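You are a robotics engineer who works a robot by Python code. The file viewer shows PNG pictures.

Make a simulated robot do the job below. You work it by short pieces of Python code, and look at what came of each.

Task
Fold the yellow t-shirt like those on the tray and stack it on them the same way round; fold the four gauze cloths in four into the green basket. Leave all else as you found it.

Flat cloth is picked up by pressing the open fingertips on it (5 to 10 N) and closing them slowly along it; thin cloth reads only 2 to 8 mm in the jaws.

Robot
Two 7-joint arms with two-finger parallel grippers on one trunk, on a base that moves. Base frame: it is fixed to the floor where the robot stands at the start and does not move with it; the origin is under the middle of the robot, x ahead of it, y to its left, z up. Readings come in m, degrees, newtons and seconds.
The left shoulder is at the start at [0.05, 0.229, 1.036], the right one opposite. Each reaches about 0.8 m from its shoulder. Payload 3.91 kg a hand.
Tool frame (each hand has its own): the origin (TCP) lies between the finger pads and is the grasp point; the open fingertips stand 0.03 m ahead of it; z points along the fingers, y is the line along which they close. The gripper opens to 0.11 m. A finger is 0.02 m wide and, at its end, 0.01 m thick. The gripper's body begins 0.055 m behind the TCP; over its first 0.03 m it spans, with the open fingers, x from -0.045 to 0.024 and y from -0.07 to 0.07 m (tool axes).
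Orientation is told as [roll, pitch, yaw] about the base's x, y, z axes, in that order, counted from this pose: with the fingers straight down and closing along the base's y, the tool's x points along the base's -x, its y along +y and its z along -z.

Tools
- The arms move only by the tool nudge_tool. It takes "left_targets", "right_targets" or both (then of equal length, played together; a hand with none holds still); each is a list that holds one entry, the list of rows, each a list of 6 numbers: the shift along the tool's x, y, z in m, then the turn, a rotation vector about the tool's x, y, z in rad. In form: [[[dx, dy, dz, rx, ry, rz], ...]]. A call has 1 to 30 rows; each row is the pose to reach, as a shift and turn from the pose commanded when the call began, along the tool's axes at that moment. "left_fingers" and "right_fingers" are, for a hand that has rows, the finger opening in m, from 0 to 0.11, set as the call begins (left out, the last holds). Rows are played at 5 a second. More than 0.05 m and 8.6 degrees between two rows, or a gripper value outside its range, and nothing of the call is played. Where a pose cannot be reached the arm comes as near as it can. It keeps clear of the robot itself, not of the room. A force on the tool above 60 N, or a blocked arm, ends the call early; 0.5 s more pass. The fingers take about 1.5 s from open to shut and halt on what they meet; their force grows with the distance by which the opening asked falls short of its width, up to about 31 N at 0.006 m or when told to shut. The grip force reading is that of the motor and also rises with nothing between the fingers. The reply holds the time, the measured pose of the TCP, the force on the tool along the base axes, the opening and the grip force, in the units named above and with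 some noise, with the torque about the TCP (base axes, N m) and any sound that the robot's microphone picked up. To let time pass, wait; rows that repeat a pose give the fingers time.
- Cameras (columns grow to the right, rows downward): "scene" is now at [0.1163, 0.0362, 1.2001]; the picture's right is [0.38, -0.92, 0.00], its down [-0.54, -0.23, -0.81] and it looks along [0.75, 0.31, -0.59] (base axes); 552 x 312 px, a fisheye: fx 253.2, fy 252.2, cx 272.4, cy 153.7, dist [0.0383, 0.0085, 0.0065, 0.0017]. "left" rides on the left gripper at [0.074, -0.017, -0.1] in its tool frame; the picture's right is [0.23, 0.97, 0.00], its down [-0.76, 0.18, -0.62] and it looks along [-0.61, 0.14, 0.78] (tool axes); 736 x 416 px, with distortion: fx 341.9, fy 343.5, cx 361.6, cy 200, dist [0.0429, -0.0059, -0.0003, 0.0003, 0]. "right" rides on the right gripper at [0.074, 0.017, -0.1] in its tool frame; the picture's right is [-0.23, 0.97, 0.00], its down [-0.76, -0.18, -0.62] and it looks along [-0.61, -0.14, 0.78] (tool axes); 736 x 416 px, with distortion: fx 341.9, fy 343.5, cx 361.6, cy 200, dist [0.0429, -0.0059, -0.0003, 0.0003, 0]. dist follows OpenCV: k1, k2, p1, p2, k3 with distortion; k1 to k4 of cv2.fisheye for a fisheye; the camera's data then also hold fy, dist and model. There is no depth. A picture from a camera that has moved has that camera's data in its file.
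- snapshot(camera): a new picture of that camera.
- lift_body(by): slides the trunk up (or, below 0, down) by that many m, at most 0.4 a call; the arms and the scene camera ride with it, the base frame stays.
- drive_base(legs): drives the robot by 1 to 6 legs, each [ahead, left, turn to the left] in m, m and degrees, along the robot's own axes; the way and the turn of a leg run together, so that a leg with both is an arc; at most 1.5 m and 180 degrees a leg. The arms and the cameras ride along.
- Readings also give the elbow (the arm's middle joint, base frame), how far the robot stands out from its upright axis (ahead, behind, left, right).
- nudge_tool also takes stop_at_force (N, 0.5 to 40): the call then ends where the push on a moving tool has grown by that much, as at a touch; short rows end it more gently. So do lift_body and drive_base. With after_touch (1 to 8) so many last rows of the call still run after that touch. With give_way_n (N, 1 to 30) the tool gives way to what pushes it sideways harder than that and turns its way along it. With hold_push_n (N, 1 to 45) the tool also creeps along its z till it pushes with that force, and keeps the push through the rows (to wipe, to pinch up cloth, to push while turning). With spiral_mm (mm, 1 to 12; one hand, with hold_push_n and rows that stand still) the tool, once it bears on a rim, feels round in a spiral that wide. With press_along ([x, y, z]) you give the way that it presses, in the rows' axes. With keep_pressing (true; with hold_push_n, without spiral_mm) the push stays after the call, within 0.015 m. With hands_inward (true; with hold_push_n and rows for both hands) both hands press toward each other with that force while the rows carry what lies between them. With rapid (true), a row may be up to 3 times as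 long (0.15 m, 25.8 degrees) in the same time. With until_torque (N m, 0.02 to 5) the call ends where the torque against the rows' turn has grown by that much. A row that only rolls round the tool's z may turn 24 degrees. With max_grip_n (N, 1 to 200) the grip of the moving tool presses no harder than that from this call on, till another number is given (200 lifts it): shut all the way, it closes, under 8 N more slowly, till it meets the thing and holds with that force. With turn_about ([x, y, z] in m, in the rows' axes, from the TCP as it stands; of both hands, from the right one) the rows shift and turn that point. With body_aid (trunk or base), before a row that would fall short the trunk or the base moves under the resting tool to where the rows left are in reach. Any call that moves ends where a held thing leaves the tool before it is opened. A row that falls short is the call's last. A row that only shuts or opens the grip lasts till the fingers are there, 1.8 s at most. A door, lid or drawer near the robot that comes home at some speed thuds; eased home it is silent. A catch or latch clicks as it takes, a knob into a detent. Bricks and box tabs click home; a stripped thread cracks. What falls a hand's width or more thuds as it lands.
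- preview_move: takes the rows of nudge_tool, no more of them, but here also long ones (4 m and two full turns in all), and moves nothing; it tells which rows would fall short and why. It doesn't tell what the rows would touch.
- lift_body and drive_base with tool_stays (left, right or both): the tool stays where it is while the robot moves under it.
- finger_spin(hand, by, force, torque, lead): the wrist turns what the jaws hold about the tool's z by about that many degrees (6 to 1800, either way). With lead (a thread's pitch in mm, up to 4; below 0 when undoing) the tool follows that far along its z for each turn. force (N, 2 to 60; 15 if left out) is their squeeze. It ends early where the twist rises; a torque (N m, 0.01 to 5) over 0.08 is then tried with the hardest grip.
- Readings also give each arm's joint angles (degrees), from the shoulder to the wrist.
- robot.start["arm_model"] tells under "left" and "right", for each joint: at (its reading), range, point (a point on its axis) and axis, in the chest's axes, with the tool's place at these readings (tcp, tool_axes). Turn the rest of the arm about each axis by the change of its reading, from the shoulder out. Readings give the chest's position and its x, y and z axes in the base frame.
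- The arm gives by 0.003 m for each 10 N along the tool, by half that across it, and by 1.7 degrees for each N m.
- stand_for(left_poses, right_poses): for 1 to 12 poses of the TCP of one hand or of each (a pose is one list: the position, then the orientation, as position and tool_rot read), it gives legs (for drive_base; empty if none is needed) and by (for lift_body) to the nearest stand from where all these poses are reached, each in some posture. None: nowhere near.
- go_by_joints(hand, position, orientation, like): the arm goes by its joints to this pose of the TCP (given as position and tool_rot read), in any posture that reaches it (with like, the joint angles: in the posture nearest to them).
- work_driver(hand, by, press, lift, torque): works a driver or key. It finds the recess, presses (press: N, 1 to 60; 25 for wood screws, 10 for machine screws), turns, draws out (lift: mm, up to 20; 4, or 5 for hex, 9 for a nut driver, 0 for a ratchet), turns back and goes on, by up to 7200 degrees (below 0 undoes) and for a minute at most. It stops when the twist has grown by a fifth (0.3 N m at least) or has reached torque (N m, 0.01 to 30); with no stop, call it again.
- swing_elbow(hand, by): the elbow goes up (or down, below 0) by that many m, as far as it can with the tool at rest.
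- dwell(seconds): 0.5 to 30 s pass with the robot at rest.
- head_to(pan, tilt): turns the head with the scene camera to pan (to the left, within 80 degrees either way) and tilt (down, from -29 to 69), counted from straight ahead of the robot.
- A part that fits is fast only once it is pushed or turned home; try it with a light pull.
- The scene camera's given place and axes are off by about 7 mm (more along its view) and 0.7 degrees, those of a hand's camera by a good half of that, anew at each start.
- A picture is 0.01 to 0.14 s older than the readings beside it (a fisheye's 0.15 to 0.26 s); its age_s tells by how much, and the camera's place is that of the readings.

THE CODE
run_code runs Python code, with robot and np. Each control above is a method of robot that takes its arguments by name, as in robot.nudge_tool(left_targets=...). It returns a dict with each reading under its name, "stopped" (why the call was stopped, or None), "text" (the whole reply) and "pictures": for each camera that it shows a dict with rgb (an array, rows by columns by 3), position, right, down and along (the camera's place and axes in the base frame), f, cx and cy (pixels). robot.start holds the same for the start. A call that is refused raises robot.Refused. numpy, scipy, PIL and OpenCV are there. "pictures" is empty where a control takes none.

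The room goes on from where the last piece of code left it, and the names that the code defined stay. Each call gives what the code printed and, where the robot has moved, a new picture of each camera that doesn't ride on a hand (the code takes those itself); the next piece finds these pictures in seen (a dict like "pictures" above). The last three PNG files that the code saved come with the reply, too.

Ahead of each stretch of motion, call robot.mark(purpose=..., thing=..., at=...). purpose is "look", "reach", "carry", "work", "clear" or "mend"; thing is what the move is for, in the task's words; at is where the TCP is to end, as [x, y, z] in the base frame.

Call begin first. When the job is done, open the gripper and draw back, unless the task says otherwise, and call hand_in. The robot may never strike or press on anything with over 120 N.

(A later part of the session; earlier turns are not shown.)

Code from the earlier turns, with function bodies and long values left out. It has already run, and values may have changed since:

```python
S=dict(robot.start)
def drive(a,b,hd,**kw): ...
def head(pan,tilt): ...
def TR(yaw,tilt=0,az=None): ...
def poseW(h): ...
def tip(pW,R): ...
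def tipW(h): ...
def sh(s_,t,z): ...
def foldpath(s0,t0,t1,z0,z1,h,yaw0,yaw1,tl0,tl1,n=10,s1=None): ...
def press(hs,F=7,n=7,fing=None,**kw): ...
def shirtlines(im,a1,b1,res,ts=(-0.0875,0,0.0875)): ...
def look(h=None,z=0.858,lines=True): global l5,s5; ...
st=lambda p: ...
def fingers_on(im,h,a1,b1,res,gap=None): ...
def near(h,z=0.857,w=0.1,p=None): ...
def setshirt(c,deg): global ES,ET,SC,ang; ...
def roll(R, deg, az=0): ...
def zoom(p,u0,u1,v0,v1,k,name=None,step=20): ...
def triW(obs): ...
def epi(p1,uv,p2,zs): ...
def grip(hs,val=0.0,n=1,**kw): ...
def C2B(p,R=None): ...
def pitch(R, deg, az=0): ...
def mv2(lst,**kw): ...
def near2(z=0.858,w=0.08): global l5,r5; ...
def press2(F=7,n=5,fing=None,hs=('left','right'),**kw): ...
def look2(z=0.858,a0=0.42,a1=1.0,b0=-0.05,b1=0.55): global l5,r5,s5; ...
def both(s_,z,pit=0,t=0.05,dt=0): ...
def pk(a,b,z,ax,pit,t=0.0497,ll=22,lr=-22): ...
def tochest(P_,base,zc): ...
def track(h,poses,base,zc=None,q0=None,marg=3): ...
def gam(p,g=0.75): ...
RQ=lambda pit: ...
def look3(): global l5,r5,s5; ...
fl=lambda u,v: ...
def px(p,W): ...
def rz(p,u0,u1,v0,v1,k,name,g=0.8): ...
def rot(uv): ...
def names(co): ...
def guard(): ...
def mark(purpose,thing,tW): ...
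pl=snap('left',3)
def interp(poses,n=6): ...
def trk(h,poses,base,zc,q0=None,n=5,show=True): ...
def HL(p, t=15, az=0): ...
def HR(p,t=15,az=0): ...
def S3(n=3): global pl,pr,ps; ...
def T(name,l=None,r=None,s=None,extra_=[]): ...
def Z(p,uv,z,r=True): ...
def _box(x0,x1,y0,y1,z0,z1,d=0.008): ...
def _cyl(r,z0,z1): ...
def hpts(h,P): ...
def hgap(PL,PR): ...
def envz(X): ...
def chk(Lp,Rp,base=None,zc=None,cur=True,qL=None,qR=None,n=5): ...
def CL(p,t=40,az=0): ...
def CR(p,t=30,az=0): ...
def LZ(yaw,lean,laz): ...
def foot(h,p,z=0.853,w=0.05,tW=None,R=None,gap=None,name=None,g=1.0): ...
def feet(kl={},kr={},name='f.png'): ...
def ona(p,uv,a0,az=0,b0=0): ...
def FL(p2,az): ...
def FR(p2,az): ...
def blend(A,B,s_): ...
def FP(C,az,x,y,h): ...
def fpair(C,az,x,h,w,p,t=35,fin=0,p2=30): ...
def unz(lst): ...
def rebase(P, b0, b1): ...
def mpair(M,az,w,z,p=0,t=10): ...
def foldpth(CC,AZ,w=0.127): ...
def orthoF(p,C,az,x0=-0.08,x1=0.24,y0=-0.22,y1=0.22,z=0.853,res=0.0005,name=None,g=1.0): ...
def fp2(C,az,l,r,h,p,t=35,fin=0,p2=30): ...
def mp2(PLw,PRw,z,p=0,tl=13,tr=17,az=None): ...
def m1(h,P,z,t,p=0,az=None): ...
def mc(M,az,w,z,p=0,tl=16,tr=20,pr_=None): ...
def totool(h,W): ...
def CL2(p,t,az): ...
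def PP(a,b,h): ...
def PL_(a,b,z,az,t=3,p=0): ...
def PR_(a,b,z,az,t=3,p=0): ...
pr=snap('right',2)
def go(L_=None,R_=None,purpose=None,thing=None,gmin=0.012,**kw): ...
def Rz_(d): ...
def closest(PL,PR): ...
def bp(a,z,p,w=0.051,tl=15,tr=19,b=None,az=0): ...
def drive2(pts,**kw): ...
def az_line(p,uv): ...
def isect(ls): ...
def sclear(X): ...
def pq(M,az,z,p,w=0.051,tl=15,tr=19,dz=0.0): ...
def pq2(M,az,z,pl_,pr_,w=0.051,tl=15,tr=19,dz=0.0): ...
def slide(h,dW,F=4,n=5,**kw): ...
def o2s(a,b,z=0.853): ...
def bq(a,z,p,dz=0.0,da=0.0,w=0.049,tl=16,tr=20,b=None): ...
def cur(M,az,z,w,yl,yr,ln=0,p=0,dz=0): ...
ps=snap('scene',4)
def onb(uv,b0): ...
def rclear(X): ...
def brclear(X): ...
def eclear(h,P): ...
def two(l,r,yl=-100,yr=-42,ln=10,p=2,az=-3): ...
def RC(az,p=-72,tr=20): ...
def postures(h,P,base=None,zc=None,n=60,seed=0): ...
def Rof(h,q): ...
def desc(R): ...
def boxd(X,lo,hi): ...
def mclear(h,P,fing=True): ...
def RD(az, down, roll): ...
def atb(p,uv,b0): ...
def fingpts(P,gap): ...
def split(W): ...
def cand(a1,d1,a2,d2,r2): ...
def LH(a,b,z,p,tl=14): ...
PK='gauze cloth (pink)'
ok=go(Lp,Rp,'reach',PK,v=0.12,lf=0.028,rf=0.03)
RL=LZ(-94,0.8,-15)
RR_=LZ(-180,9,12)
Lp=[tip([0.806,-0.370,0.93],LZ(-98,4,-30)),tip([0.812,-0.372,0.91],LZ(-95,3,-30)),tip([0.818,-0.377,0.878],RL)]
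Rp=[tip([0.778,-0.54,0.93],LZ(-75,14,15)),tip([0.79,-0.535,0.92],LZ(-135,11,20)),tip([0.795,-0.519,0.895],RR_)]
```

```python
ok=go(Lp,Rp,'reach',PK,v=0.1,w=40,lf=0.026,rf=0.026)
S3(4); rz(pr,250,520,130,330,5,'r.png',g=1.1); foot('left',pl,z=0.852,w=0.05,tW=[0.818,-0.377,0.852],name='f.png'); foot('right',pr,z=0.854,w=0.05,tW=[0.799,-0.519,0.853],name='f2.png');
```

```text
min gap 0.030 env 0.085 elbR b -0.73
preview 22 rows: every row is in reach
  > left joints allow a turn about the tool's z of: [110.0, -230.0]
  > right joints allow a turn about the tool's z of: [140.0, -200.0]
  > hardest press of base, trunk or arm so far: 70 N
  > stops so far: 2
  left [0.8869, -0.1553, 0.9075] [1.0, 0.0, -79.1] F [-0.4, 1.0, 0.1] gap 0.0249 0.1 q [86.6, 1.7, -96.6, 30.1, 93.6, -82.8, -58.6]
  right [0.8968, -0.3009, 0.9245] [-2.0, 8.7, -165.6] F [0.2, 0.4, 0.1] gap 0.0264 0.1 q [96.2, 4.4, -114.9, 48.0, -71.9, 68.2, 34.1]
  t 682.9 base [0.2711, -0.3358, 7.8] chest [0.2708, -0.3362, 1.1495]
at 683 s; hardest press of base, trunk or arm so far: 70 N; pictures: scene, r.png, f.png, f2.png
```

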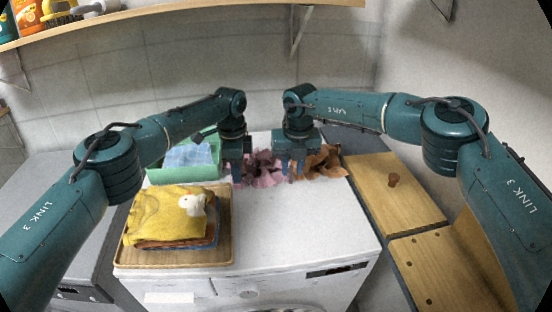

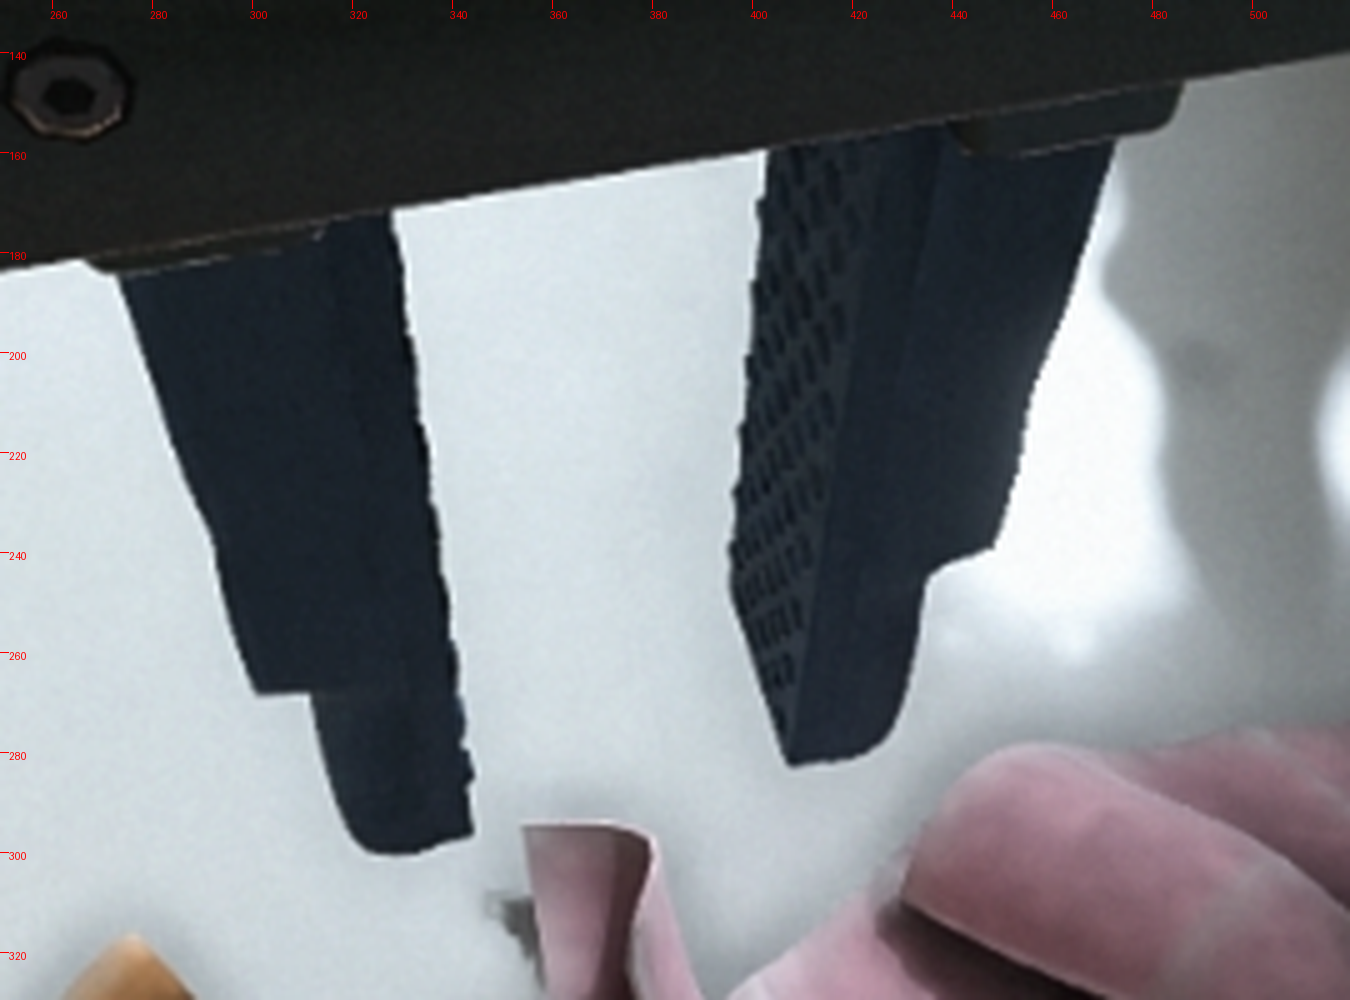

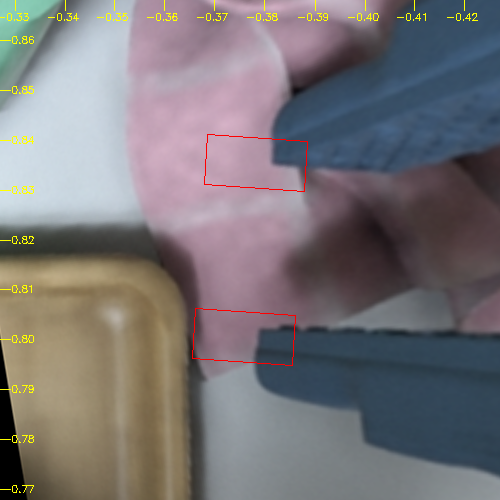

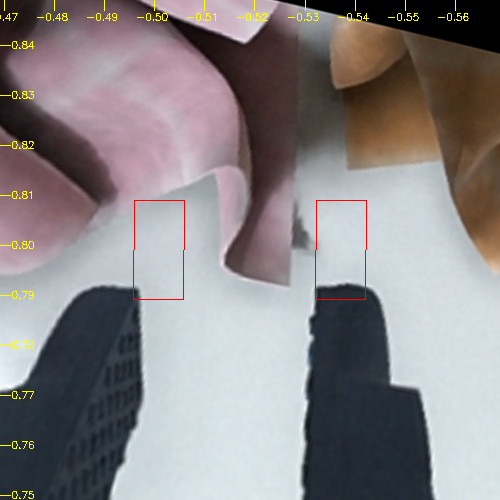

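```python
RR_=LZ(-180,8,3)
ok=go([tip([0.8185,-0.377,0.857],RL)],[tip([0.801,-0.519,0.858],RR_)],'reach',PK,v=0.06)
press2(7,4); press2(7,2,fing=0.0,max_grip_n=7.5)
S3(3); rz(pr,270,480,200,380,5,'r.png',g=1.0); rz(pl,270,480,200,380,5,'l.png',g=0.8)
```

```text
min gap 0.026 env 0.066 elbR b -0.67
preview 5 rows: every row is in reach
  > left joints allow a turn about the tool's z of: [110.0, -230.0]
  > right joints allow a turn about the tool's z of: [140.0, -200.0]
  > hardest press of base, trunk or arm so far: 70 N
  > stops so far: 2
  left [0.8871, -0.1556, 0.8868] [0.5, 0.0, -79.1] F [-0.4, 0.7, 0.4] gap 0.0249 0.0 q [84.3, -0.3, -96.3, 26.1, 92.9, -81.7, -60.6]
  right [0.9036, -0.298, 0.8875] [-0.4, 7.9, -164.8] F [0.4, 0.4, 0.4] gap 0.0264 0.0 q [91.1, 0.2, -115.6, 39.6, -72.7, 67.8, 30.2]
  t 684.4 base [0.2711, -0.3358, 7.8] chest [0.2709, -0.336, 1.1495]
  left tip [ 0.818  -0.3769  0.8507] F [0.2, 0.6, 5.9] gap 0.0249 0.0 t 685.5
  right tip [ 0.8019 -0.519   0.8495] F [-2.1, -0.6, 4.4] gap 0.0264 0.7 t 685.5
  left tip [ 0.8181 -0.3772  0.8506] F [-0.8, 1.0, 6.4] gap 0.002 11.6 t 687.6
  right tip [ 0.8031 -0.5199  0.8495] F [0.4, -1.3, 7.3] gap 0.002 6.4 t 687.6
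at 688 s; hardest press of base, trunk or arm so far: 70 N; pictures: scene, r.png, l.png
```

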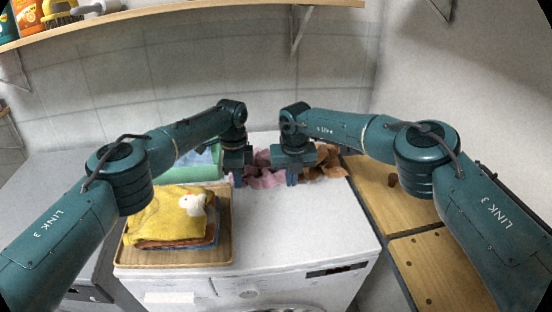

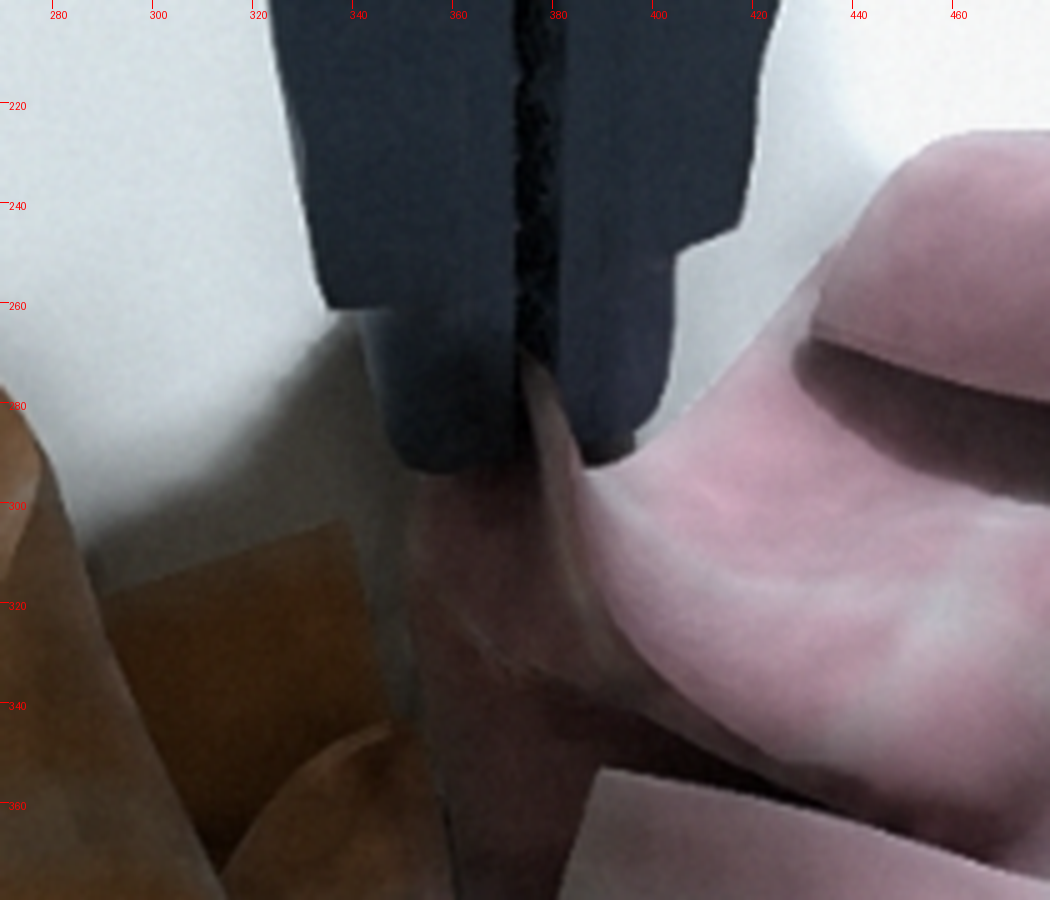

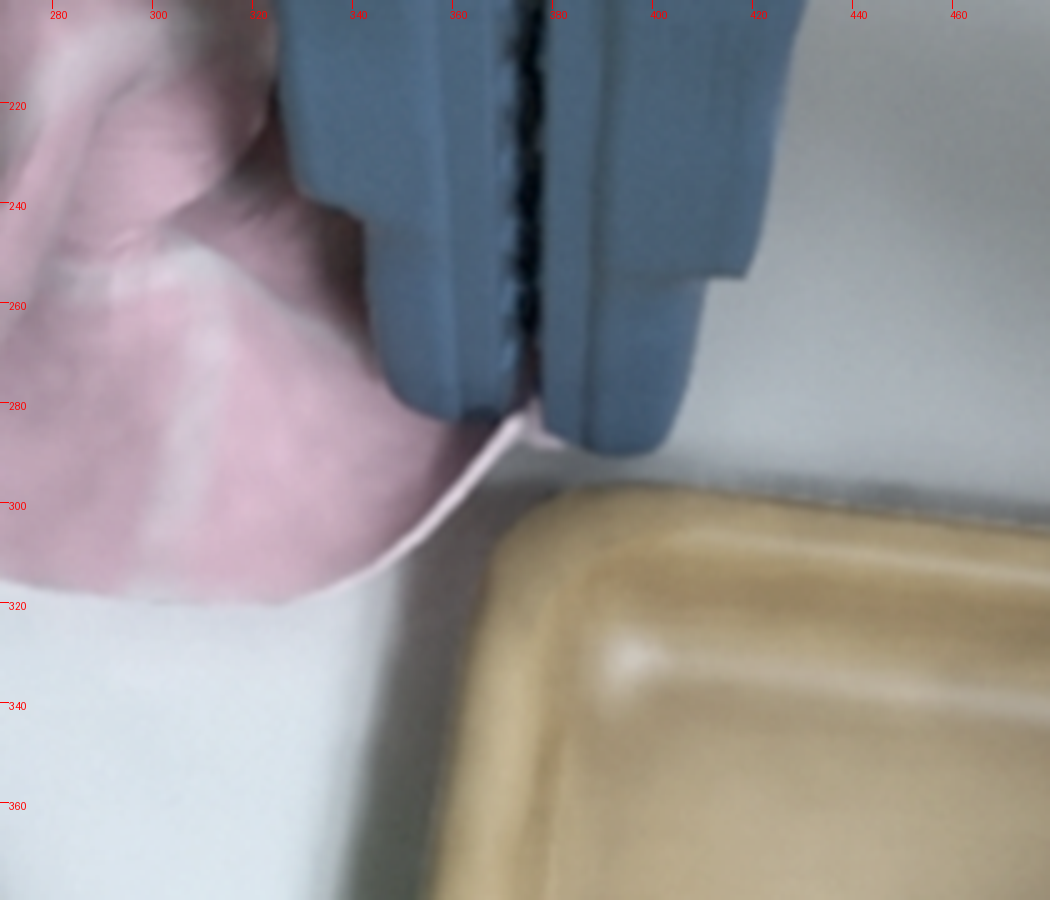

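```python
Lp=[tip([0.816,-0.374,0.90],LZ(-94,3,0)),tip([0.80,-0.35,1.0],LZ(-94,12,-3)),tip([0.782,-0.312,1.12],LZ(-94,30,-5)),tip([0.768,-0.278,1.25],LZ(-95,50,-5))]
Rp=[tip([0.80,-0.522,0.90],LZ(-172,9,3)),tip([0.79,-0.53,1.0],LZ(-148,15,8)),tip([0.768,-0.528,1.12],LZ(-122,32,6)),tip([0.742,-0.508,1.25],LZ(-105,50,0))]
chk(Lp,Rp)
ok=go(Lp[:3],Rp[:3],'carry',PK,v=0.13,max_grip_n=12)
S3(2); zoom(ps,180,380,20,220,5,'s.png',step=20); rz(pr,0,736,0,416,1,'r.png'); rz(pl,0,736,0,416,1,'l.png')
```

```text
0 L 0.000 [84, 1, -96, 28, 92, -81, -60] R 0.000 [90, -1, -116, 38, -73, 67, 30] elbR b -0.64 z 1.14 elbL z 1.11 gap 0.026 env 0.059 0.076
1 L 0.000 [89, 6, -96, 40, 92, -83, -54] R 0.000 [96, 3, -114, 46, -73, 70, 25] elbR b -0.66 z 1.15 elbL z 1.12 gap 0.026 env 0.069 0.086
2 L 0.000 [100, 20, -95, 66, 90, -85, -41] R 0.000 [107, 12, -111, 61, -74, 71, 7] elbR b -0.71 z 1.19 elbL z 1.15 gap 0.035 env 0.069 0.091
3 L 0.000 [112, 34, -92, 88, 83, -84, -32] R 0.000 [122, 21, -108, 82, -83, 66, -5] elbR b -0.75 z 1.25 elbL z 1.21 gap 0.076 env 0.080 0.069
4 L 0.000 [123, 41, -88, 98, 75, -84, -32] R 0.000 [136, 21, -106, 89, -92, 68, -11] elbR b -0.75 z 1.31 elbL z 1.26 gap 0.092 env 0.075 0.070
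min gap 0.026 env 0.059 elbR b -0.75
preview 12 rows: every row is in reach
  > left joints allow a turn about the tool's z of: [140.0, -220.0]
  > right joints allow a turn about the tool's z of: [180.0, -160.0]
  > hardest press of base, trunk or arm so far: 70 N
  > stops so far: 2
  left [0.8226, -0.1037, 1.1418] [29.5, -0.5, -79.2] F [-0.5, 0.8, 0.1] gap 0.0017 10.7 q [111.2, 33.2, -91.9, 87.1, 82.8, -84.0, -32.7]
  right [0.8626, -0.3214, 1.1414] [25.8, 19.2, -102.5] F [0.6, 0.6, 0.2] gap 0.0017 12.0 q [121.2, 21.9, -108.1, 81.9, -83.3, 66.1, -5.1]
  t 690.5 base [0.2711, -0.3358, 7.8] chest [0.2708, -0.336, 1.1499]
at 691 s; hardest press of base, trunk or arm so far: 70 N; pictures: scene, s.png, r.png, l.png
```

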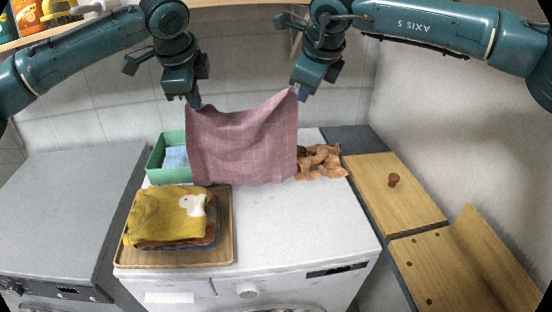

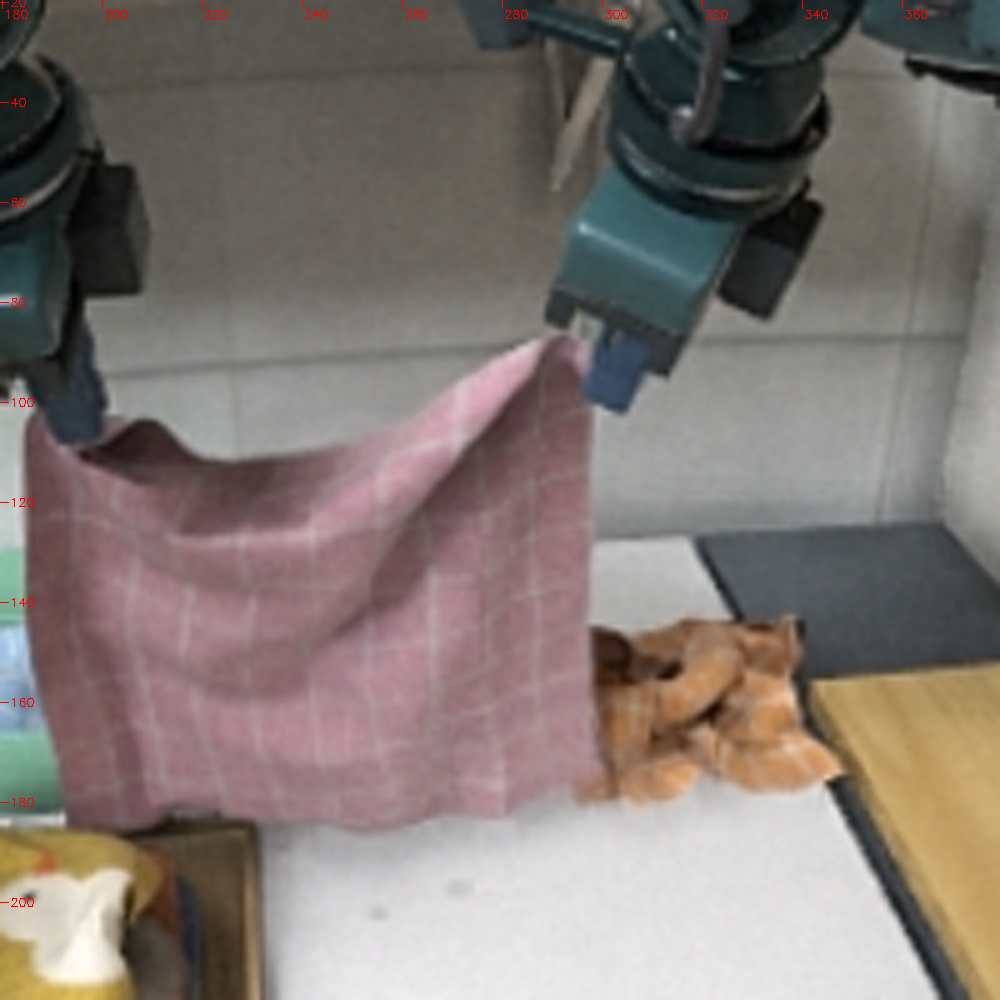

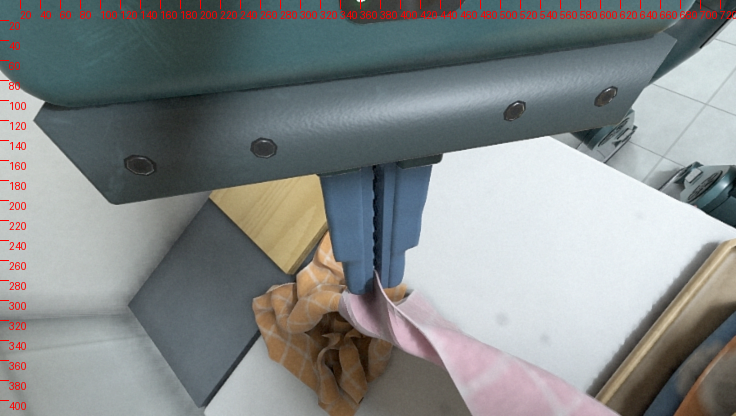

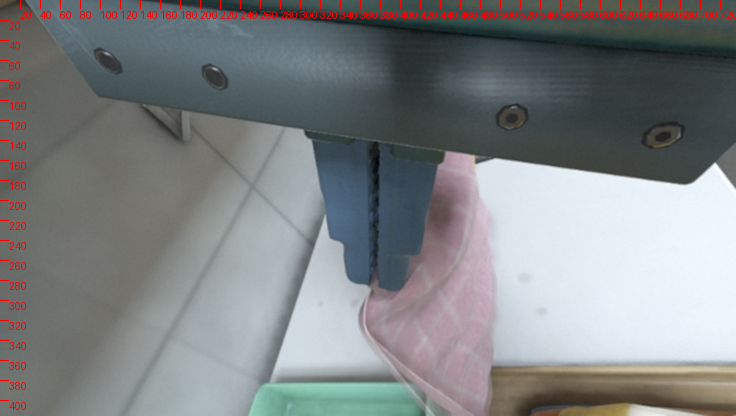

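```python
Lp=[tip([0.775,-0.255,1.268],LZ(-97,52,-7))]; Rp=[tip([0.744,-0.508,1.268],LZ(-102,52,-5))]
ok=go(Lp,Rp,'carry',PK,v=0.13)
print(S['left_wrist_force'],S['right_wrist_force'])
if ok:
    mark('carry',PK,[0.68,0.2,1.29]); drive2([(0.12,0.12,0)])
print(tipW('left'),tipW('right'))
S3(3); zoom(ps,150,370,0,220,4,'s.png',step=20); rz(pr,0,736,0,416,1,'r.png'); rz(pl,0,736,0,416,1,'l.png')
```

```text
min gap 0.097 env 0.071 elbR b -0.76
preview 8 rows: every row is in reach
  > left joints allow a turn about the tool's z of: [130.0, -210.0]
  > right joints allow a turn about the tool's z of: [190.0, -150.0]
  > hardest press of base, trunk or arm so far: 70 N
  > stops so far: 2
  left [0.791, -0.0512, 1.2865] [52.1, 0.0, -82.3] F [-0.3, 0.6, 0.1] gap 0.0017 10.6 q [122.4, 44.8, -85.7, 96.5, 75.1, -81.9, -38.0]
  right [0.8256, -0.3045, 1.2865] [51.9, 5.4, -84.8] F [1.0, 0.9, 0.5] gap 0.0017 11.7 q [137.6, 18.4, -106.6, 86.8, -93.0, 70.7, -14.7]
  t 694.1 base [0.2711, -0.3358, 7.8] chest [0.2708, -0.3359, 1.1499]
[-0.3, 0.6, 0.1] [1.0, 0.9, 0.5]
  > hardest press of base, trunk or arm so far: 70 N
  > stops so far: 2
  left [0.5593, 0.4967, 1.286] [52.0, 0.0, -74.7] F [-0.4, 0.7, 0.0] gap 0.0017 10.7 q [122.4, 44.8, -85.7, 96.5, 75.1, -81.9, -38.0]
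  right [0.6275, 0.2494, 1.2857] [51.9, 5.5, -77.2] F [1.4, 0.7, 0.7] gap 0.0017 11.9 q [137.6, 18.5, -106.6, 86.8, -93.0, 70.6, -14.7]
  t 699.3 base [0.0821, 0.146, 15.2] chest [0.0815, 0.1454, 1.1497]
  legs [[-0.088, 0.51, 7.0]] took 5.2 baseW [0.117 0.12  0.4  ]
[0.6913 0.3376 1.2675] [0.694  0.0818 1.2673]
at 700 s; hardest press of base, trunk or arm so far: 70 N; pictures: scene, s.png, r.png, l.png
```

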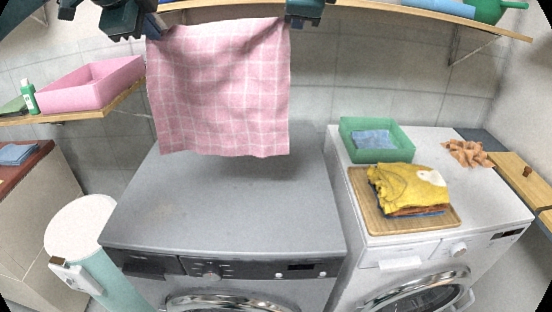

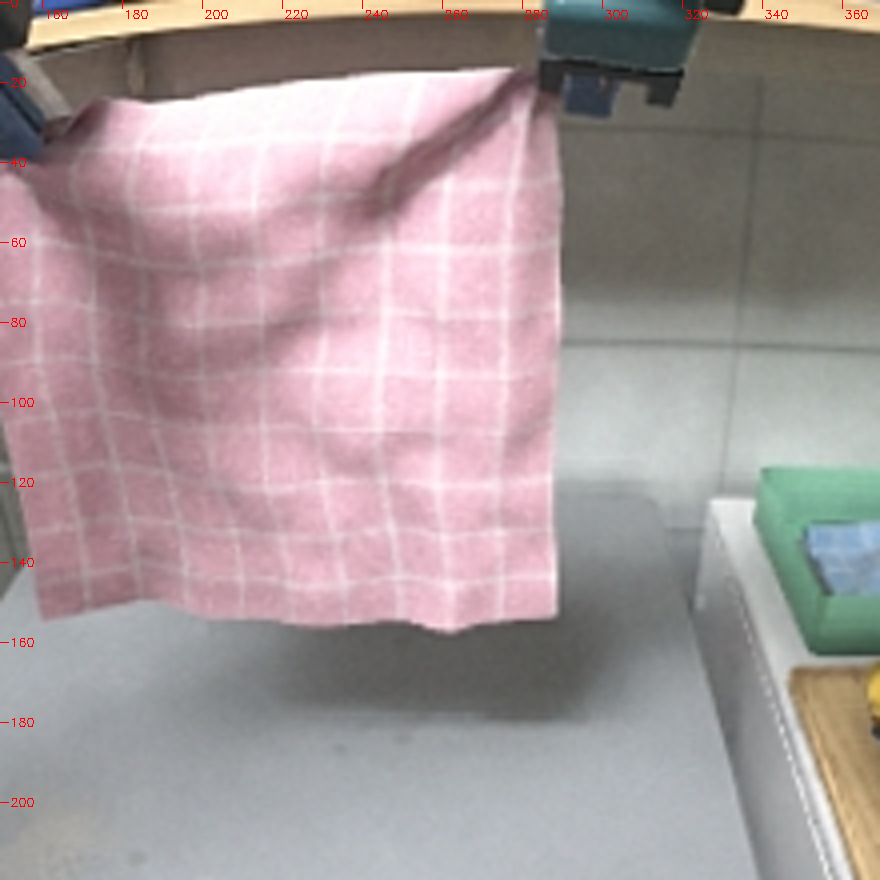

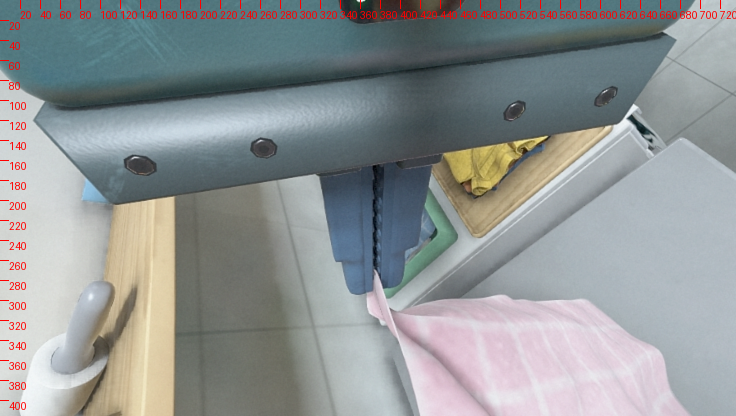

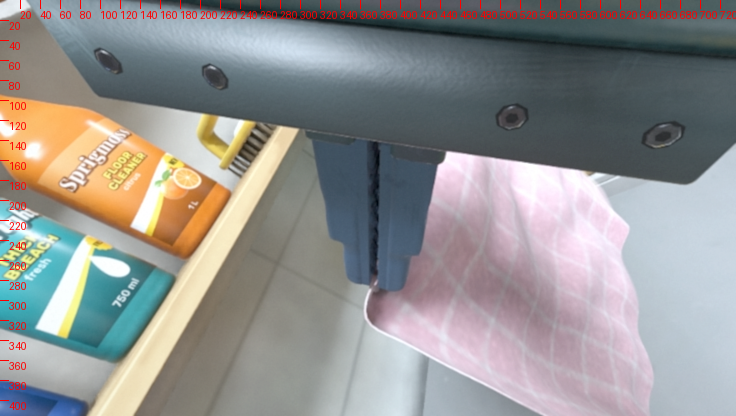

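```python
rz(pr,500,736,280,416,5,'r.png',g=1.3); rz(pl,520,736,150,416,4,'l.png',g=1.3)
print(ona(ps,(288.5,153),0.695),ona(ps,(160,154),0.69),ona(ps,(225,156),0.69),ona(ps,(289,30),0.70))
def CU(a,z,p,yl=-100,yr=-110,bl=0.338,br=0.081,da=0,dz=0,ol=0,or_=0):
    return tip([a-da/2,bl,z-dz/2],pitch(LZ(yl,ol,90),p,0)),tip([a+da/2,br,z+dz/2],pitch(LZ(yr,or_,-90),p,0))
W_=[CU(0.60,1.22,38),CU(0.515,1.16,20),CU(0.505,1.105,14),CU(0.545,1.095,14),CU(0.60,1.06,15),CU(0.65,1.0,15),CU(0.69,0.935,12,yr=-120)]
chk(*split(W_));
```

```text
[0.695  0.092  0.9997] [0.69   0.3883 0.9978] [0.69   0.2321 0.9938] [0.7    0.0984 1.2585]
0 L 0.000 [123, 45, -86, 97, 75, -82, -38] R 0.000 [138, 18, -106, 87, -93, 71, -15] elbR b -0.19 z 1.37 elbL z 1.28 gap 0.112 env 0.187 0.184
1 L 0.000 [125, 51, -84, 109, 89, -93, -42] R 0.000 [140, 21, -103, 99, -80, 80, 6] elbR b -0.20 z 1.37 elbL z 1.27 gap 0.109 env 0.200 0.197
2 L 0.000 [124, 55, -84, 118, 105, -101, -36] R 0.000 [138, 23, -100, 107, -65, 84, 10] elbR b -0.21 z 1.36 elbL z 1.26 gap 0.109 env 0.260 0.259
3 L 0.000 [118, 57, -88, 122, 104, -98, -35] R 0.000 [133, 23, -103, 111, -65, 81, 13] elbR b -0.21 z 1.34 elbL z 1.24 gap 0.109 env 0.304 0.303
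4 L 0.000 [116, 54, -90, 115, 100, -96, -39] R 0.000 [129, 22, -105, 104, -68, 80, 7] elbR b -0.21 z 1.33 elbL z 1.24 gap 0.109 env 0.276 0.274
5 L 0.000 [110, 50, -93, 106, 94, -90, -44] R 0.000 [123, 19, -109, 96, -74, 76, 2] elbR b -0.20 z 1.31 elbL z 1.22 gap 0.109 env 0.234 0.232
6 L 0.000 [103, 46, -96, 97, 88, -82, -48] R 0.000 [115, 16, -113, 87, -79, 71, -2] elbR b -0.19 z 1.27 elbL z 1.20 gap 0.109 env 0.211 0.210
7 L 0.000 [96, 39, -99, 84, 86, -77, -55] R 0.000 [106, 11, -116, 74, -78, 67, 0] elbR b -0.17 z 1.23 elbL z 1.17 gap 0.109 env 0.151 0.150
at 700 s; hardest press of base, trunk or arm so far: 70 N; pictures: r.png, l.png
```

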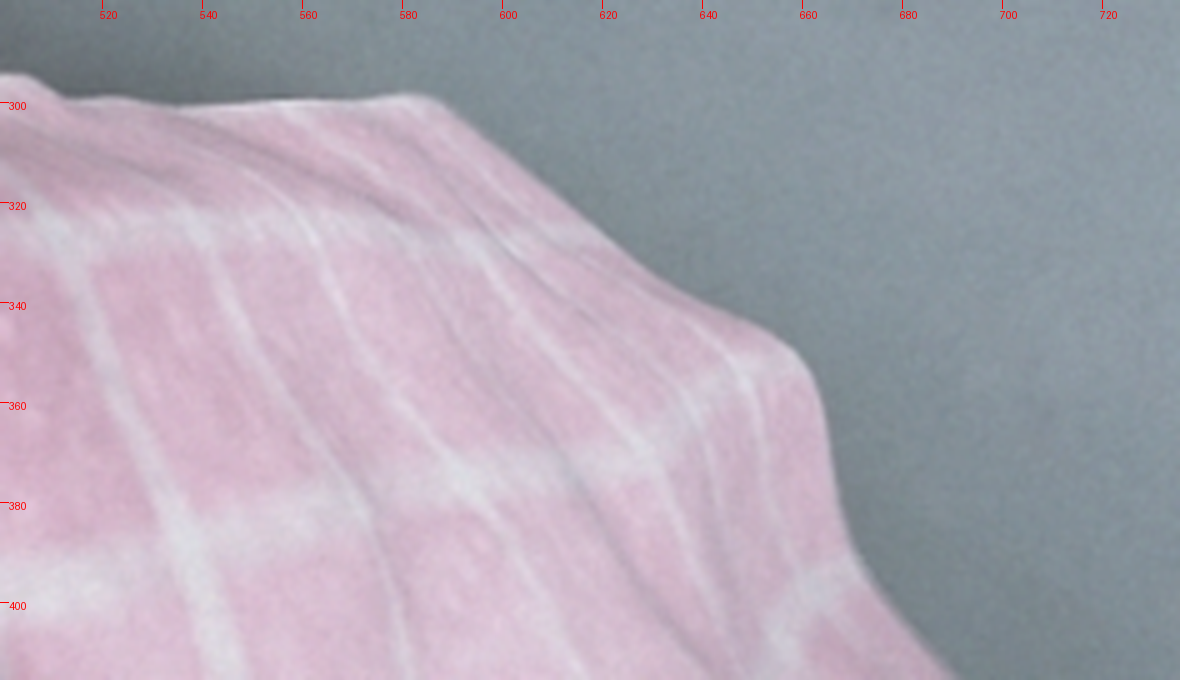

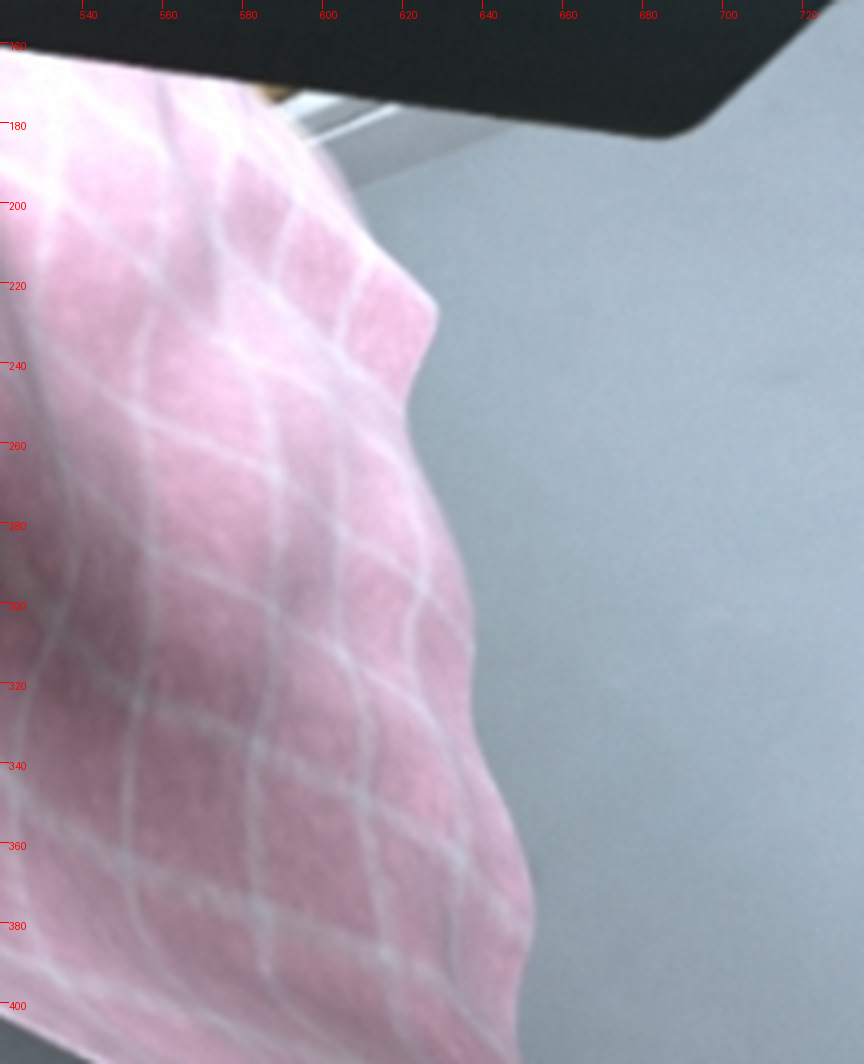

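```python
W_=[CU(0.60,1.22,38),CU(0.513,1.165,20),CU(0.503,1.098,14),CU(0.545,1.092,14),CU(0.59,1.065,15)]
ok=go(*split(W_),'carry',PK,v=0.11)
S3(3); zoom(ps,110,330,60,300,4,'s.png',step=20); rz(pr,0,736,0,416,2,'r.png'); rz(pl,0,736,0,416,2,'l.png')
```

```text
min gap 0.109 env 0.184 elbR b -0.21
preview 18 rows: every row is in reach
  > left joints allow a turn about the tool's z of: [120.0, -210.0]
  > right joints allow a turn about the tool's z of: [190.0, -170.0]
  > hardest press of base, trunk or arm so far: 70 N
  > stops so far: 2
  left [0.4769, 0.4759, 1.0935] [14.7, 2.5, -84.9] F [-0.5, 0.7, 0.2] gap 0.0017 10.8 q [110.5, 50.3, -92.1, 107.7, 94.2, -90.8, -43.4]
  right [0.5416, 0.2272, 1.0942] [14.0, 5.1, -94.5] F [0.2, 0.4, 0.4] gap 0.0017 11.6 q [124.0, 20.4, -108.2, 98.1, -73.5, 77.0, 3.7]
  t 703.8 base [0.082, 0.1462, 15.3] chest [0.0812, 0.1454, 1.1506]
at 704 s; hardest press of base, trunk or arm so far: 70 N; pictures: scene, s.png, r.png, l.png
```

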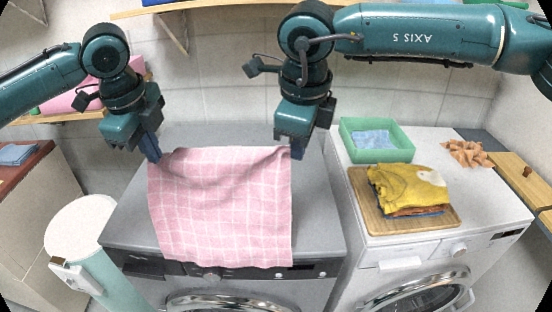

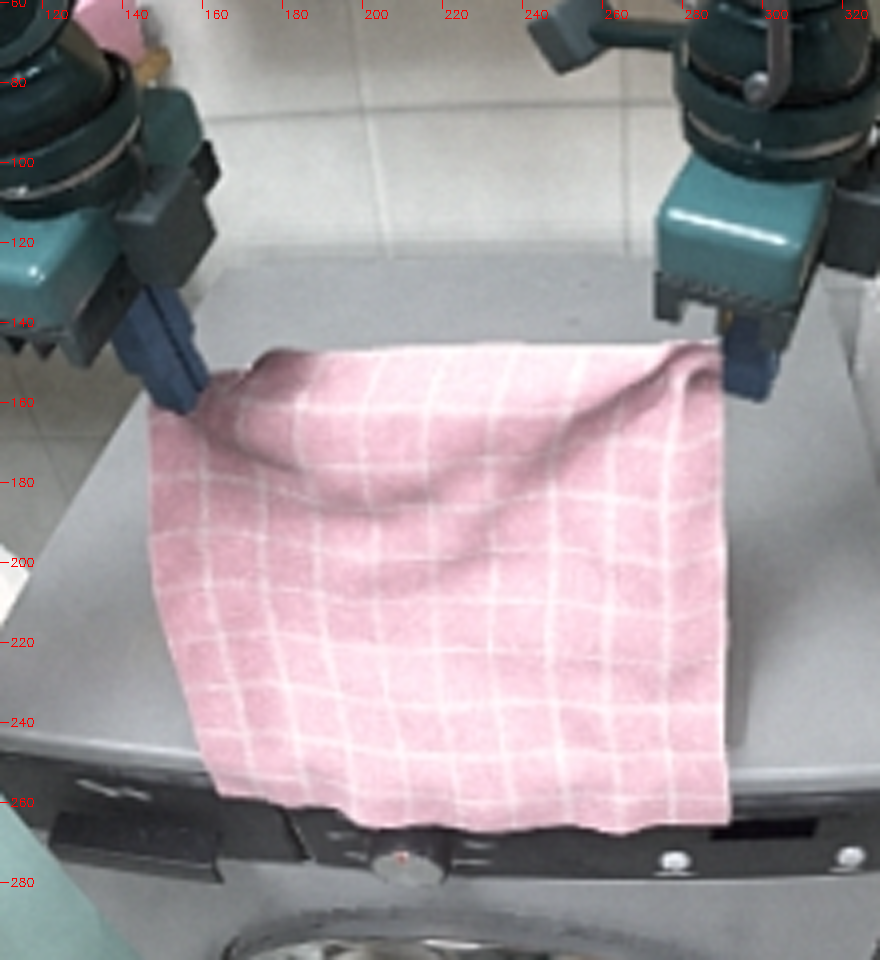

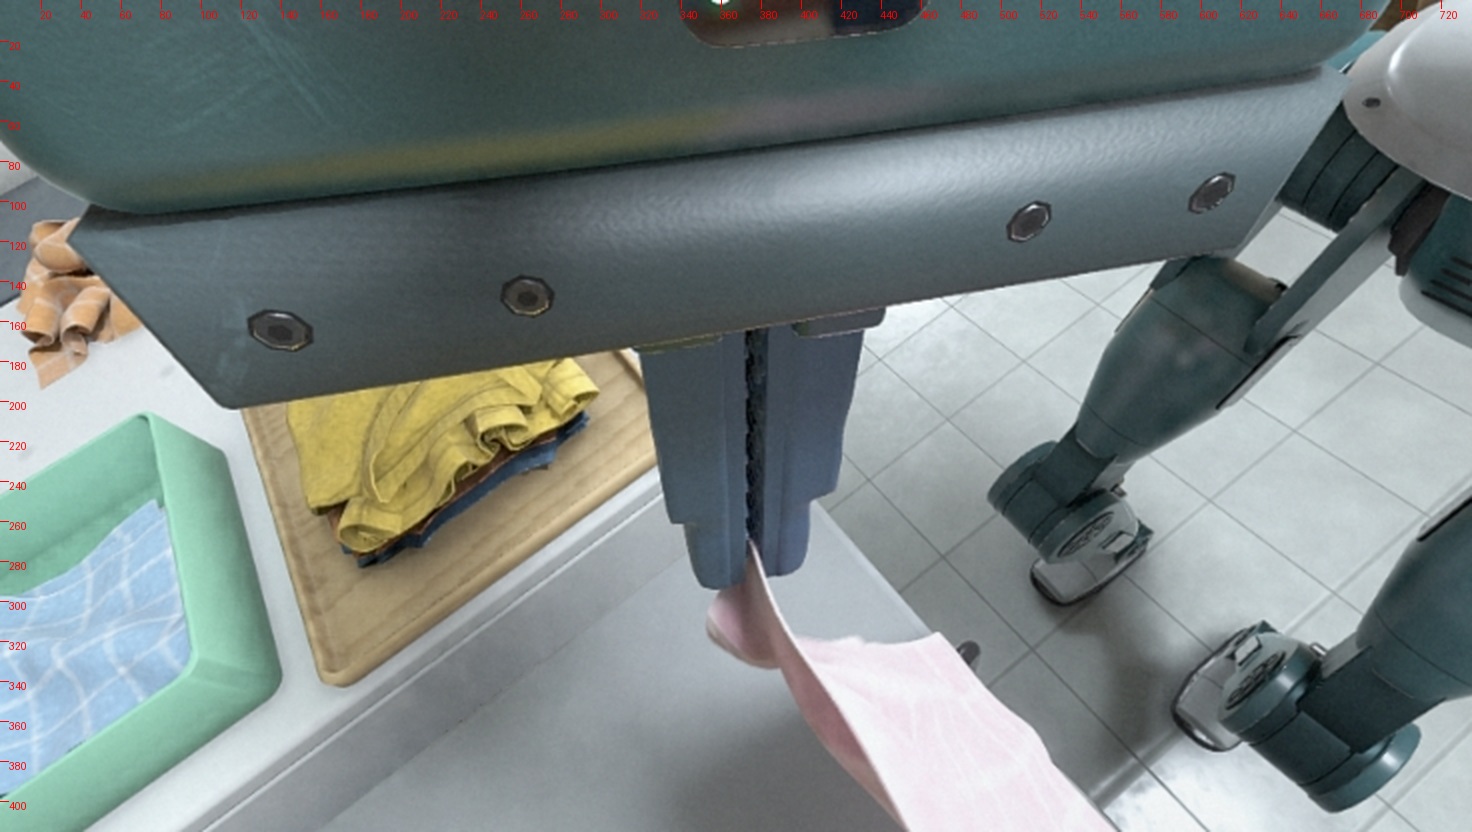

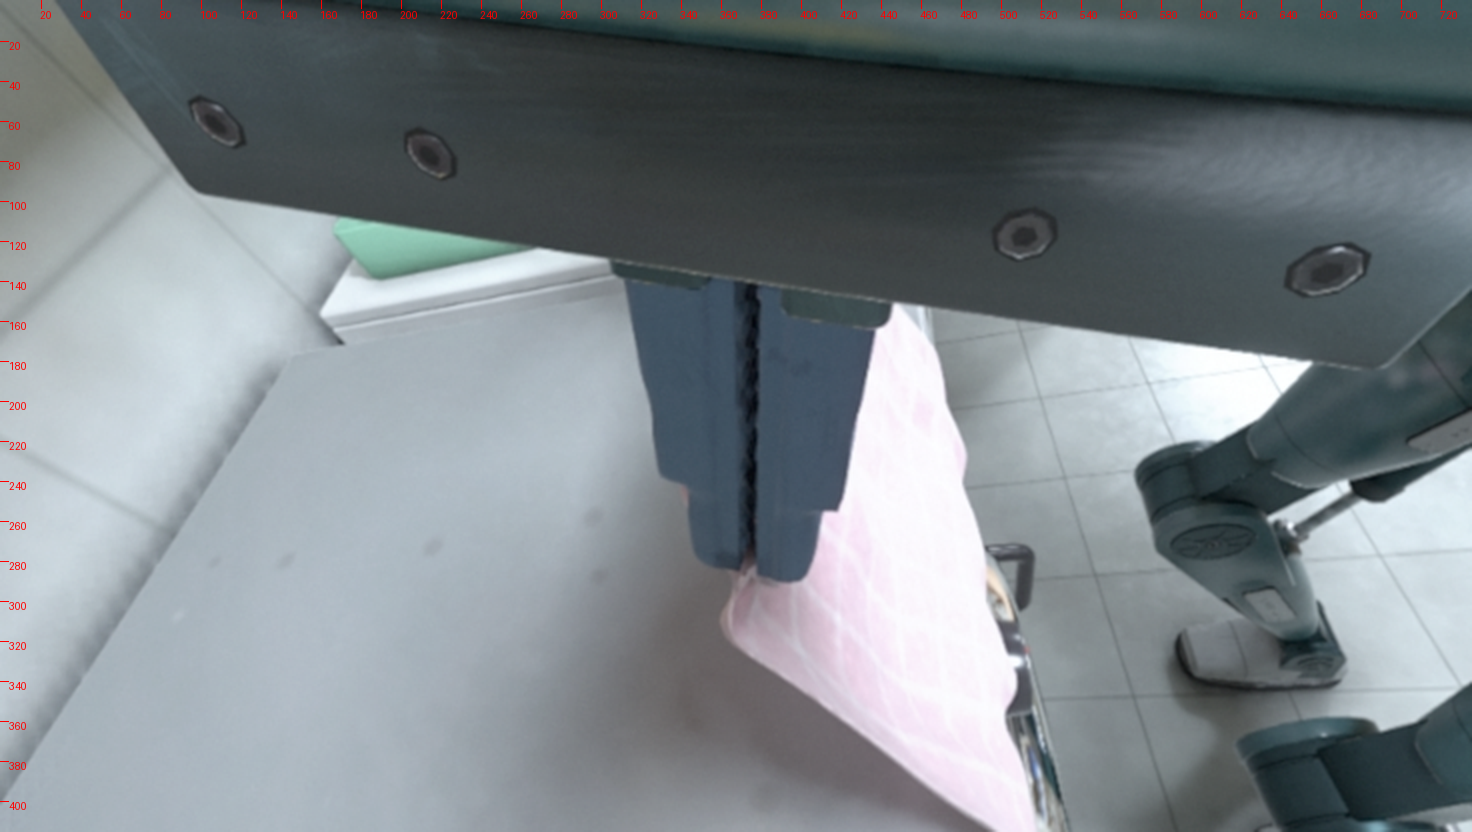

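```python
W_=[CU(0.645,1.03,15),CU(0.695,0.975,14,yr=-118)]
ok=go(*split(W_),'work',PK,v=0.09)
S3(3); zoom(ps,130,330,130,290,6,'s.png',step=10); rz(pr,300,736,150,416,3,'r.png'); rz(pl,300,736,150,416,3,'l.png')
```

```text
min gap 0.109 env 0.186 elbR b -0.20
preview 9 rows: every row is in reach
  > left joints allow a turn about the tool's z of: [110.0, -220.0]
  > right joints allow a turn about the tool's z of: [180.0, -170.0]
  > hardest press of base, trunk or arm so far: 70 N
  > stops so far: 2
  left [0.578, 0.5031, 1.0047] [14.2, 2.6, -84.8] F [-0.5, 0.7, 0.2] gap 0.0017 10.9 q [99.3, 39.0, -96.9, 84.3, 87.0, -79.4, -54.9]
  right [0.645, 0.2542, 1.004] [12.7, 6.6, -102.2] F [0.2, 0.6, 0.4] gap 0.0017 12.0 q [109.9, 12.2, -114.4, 74.0, -77.8, 69.7, -3.0]
  t 706.7 base [0.082, 0.1462, 15.3] chest [0.0812, 0.1458, 1.1492]
at 707 s; hardest press of base, trunk or arm so far: 70 N; pictures: scene, s.png, r.png, l.png
```

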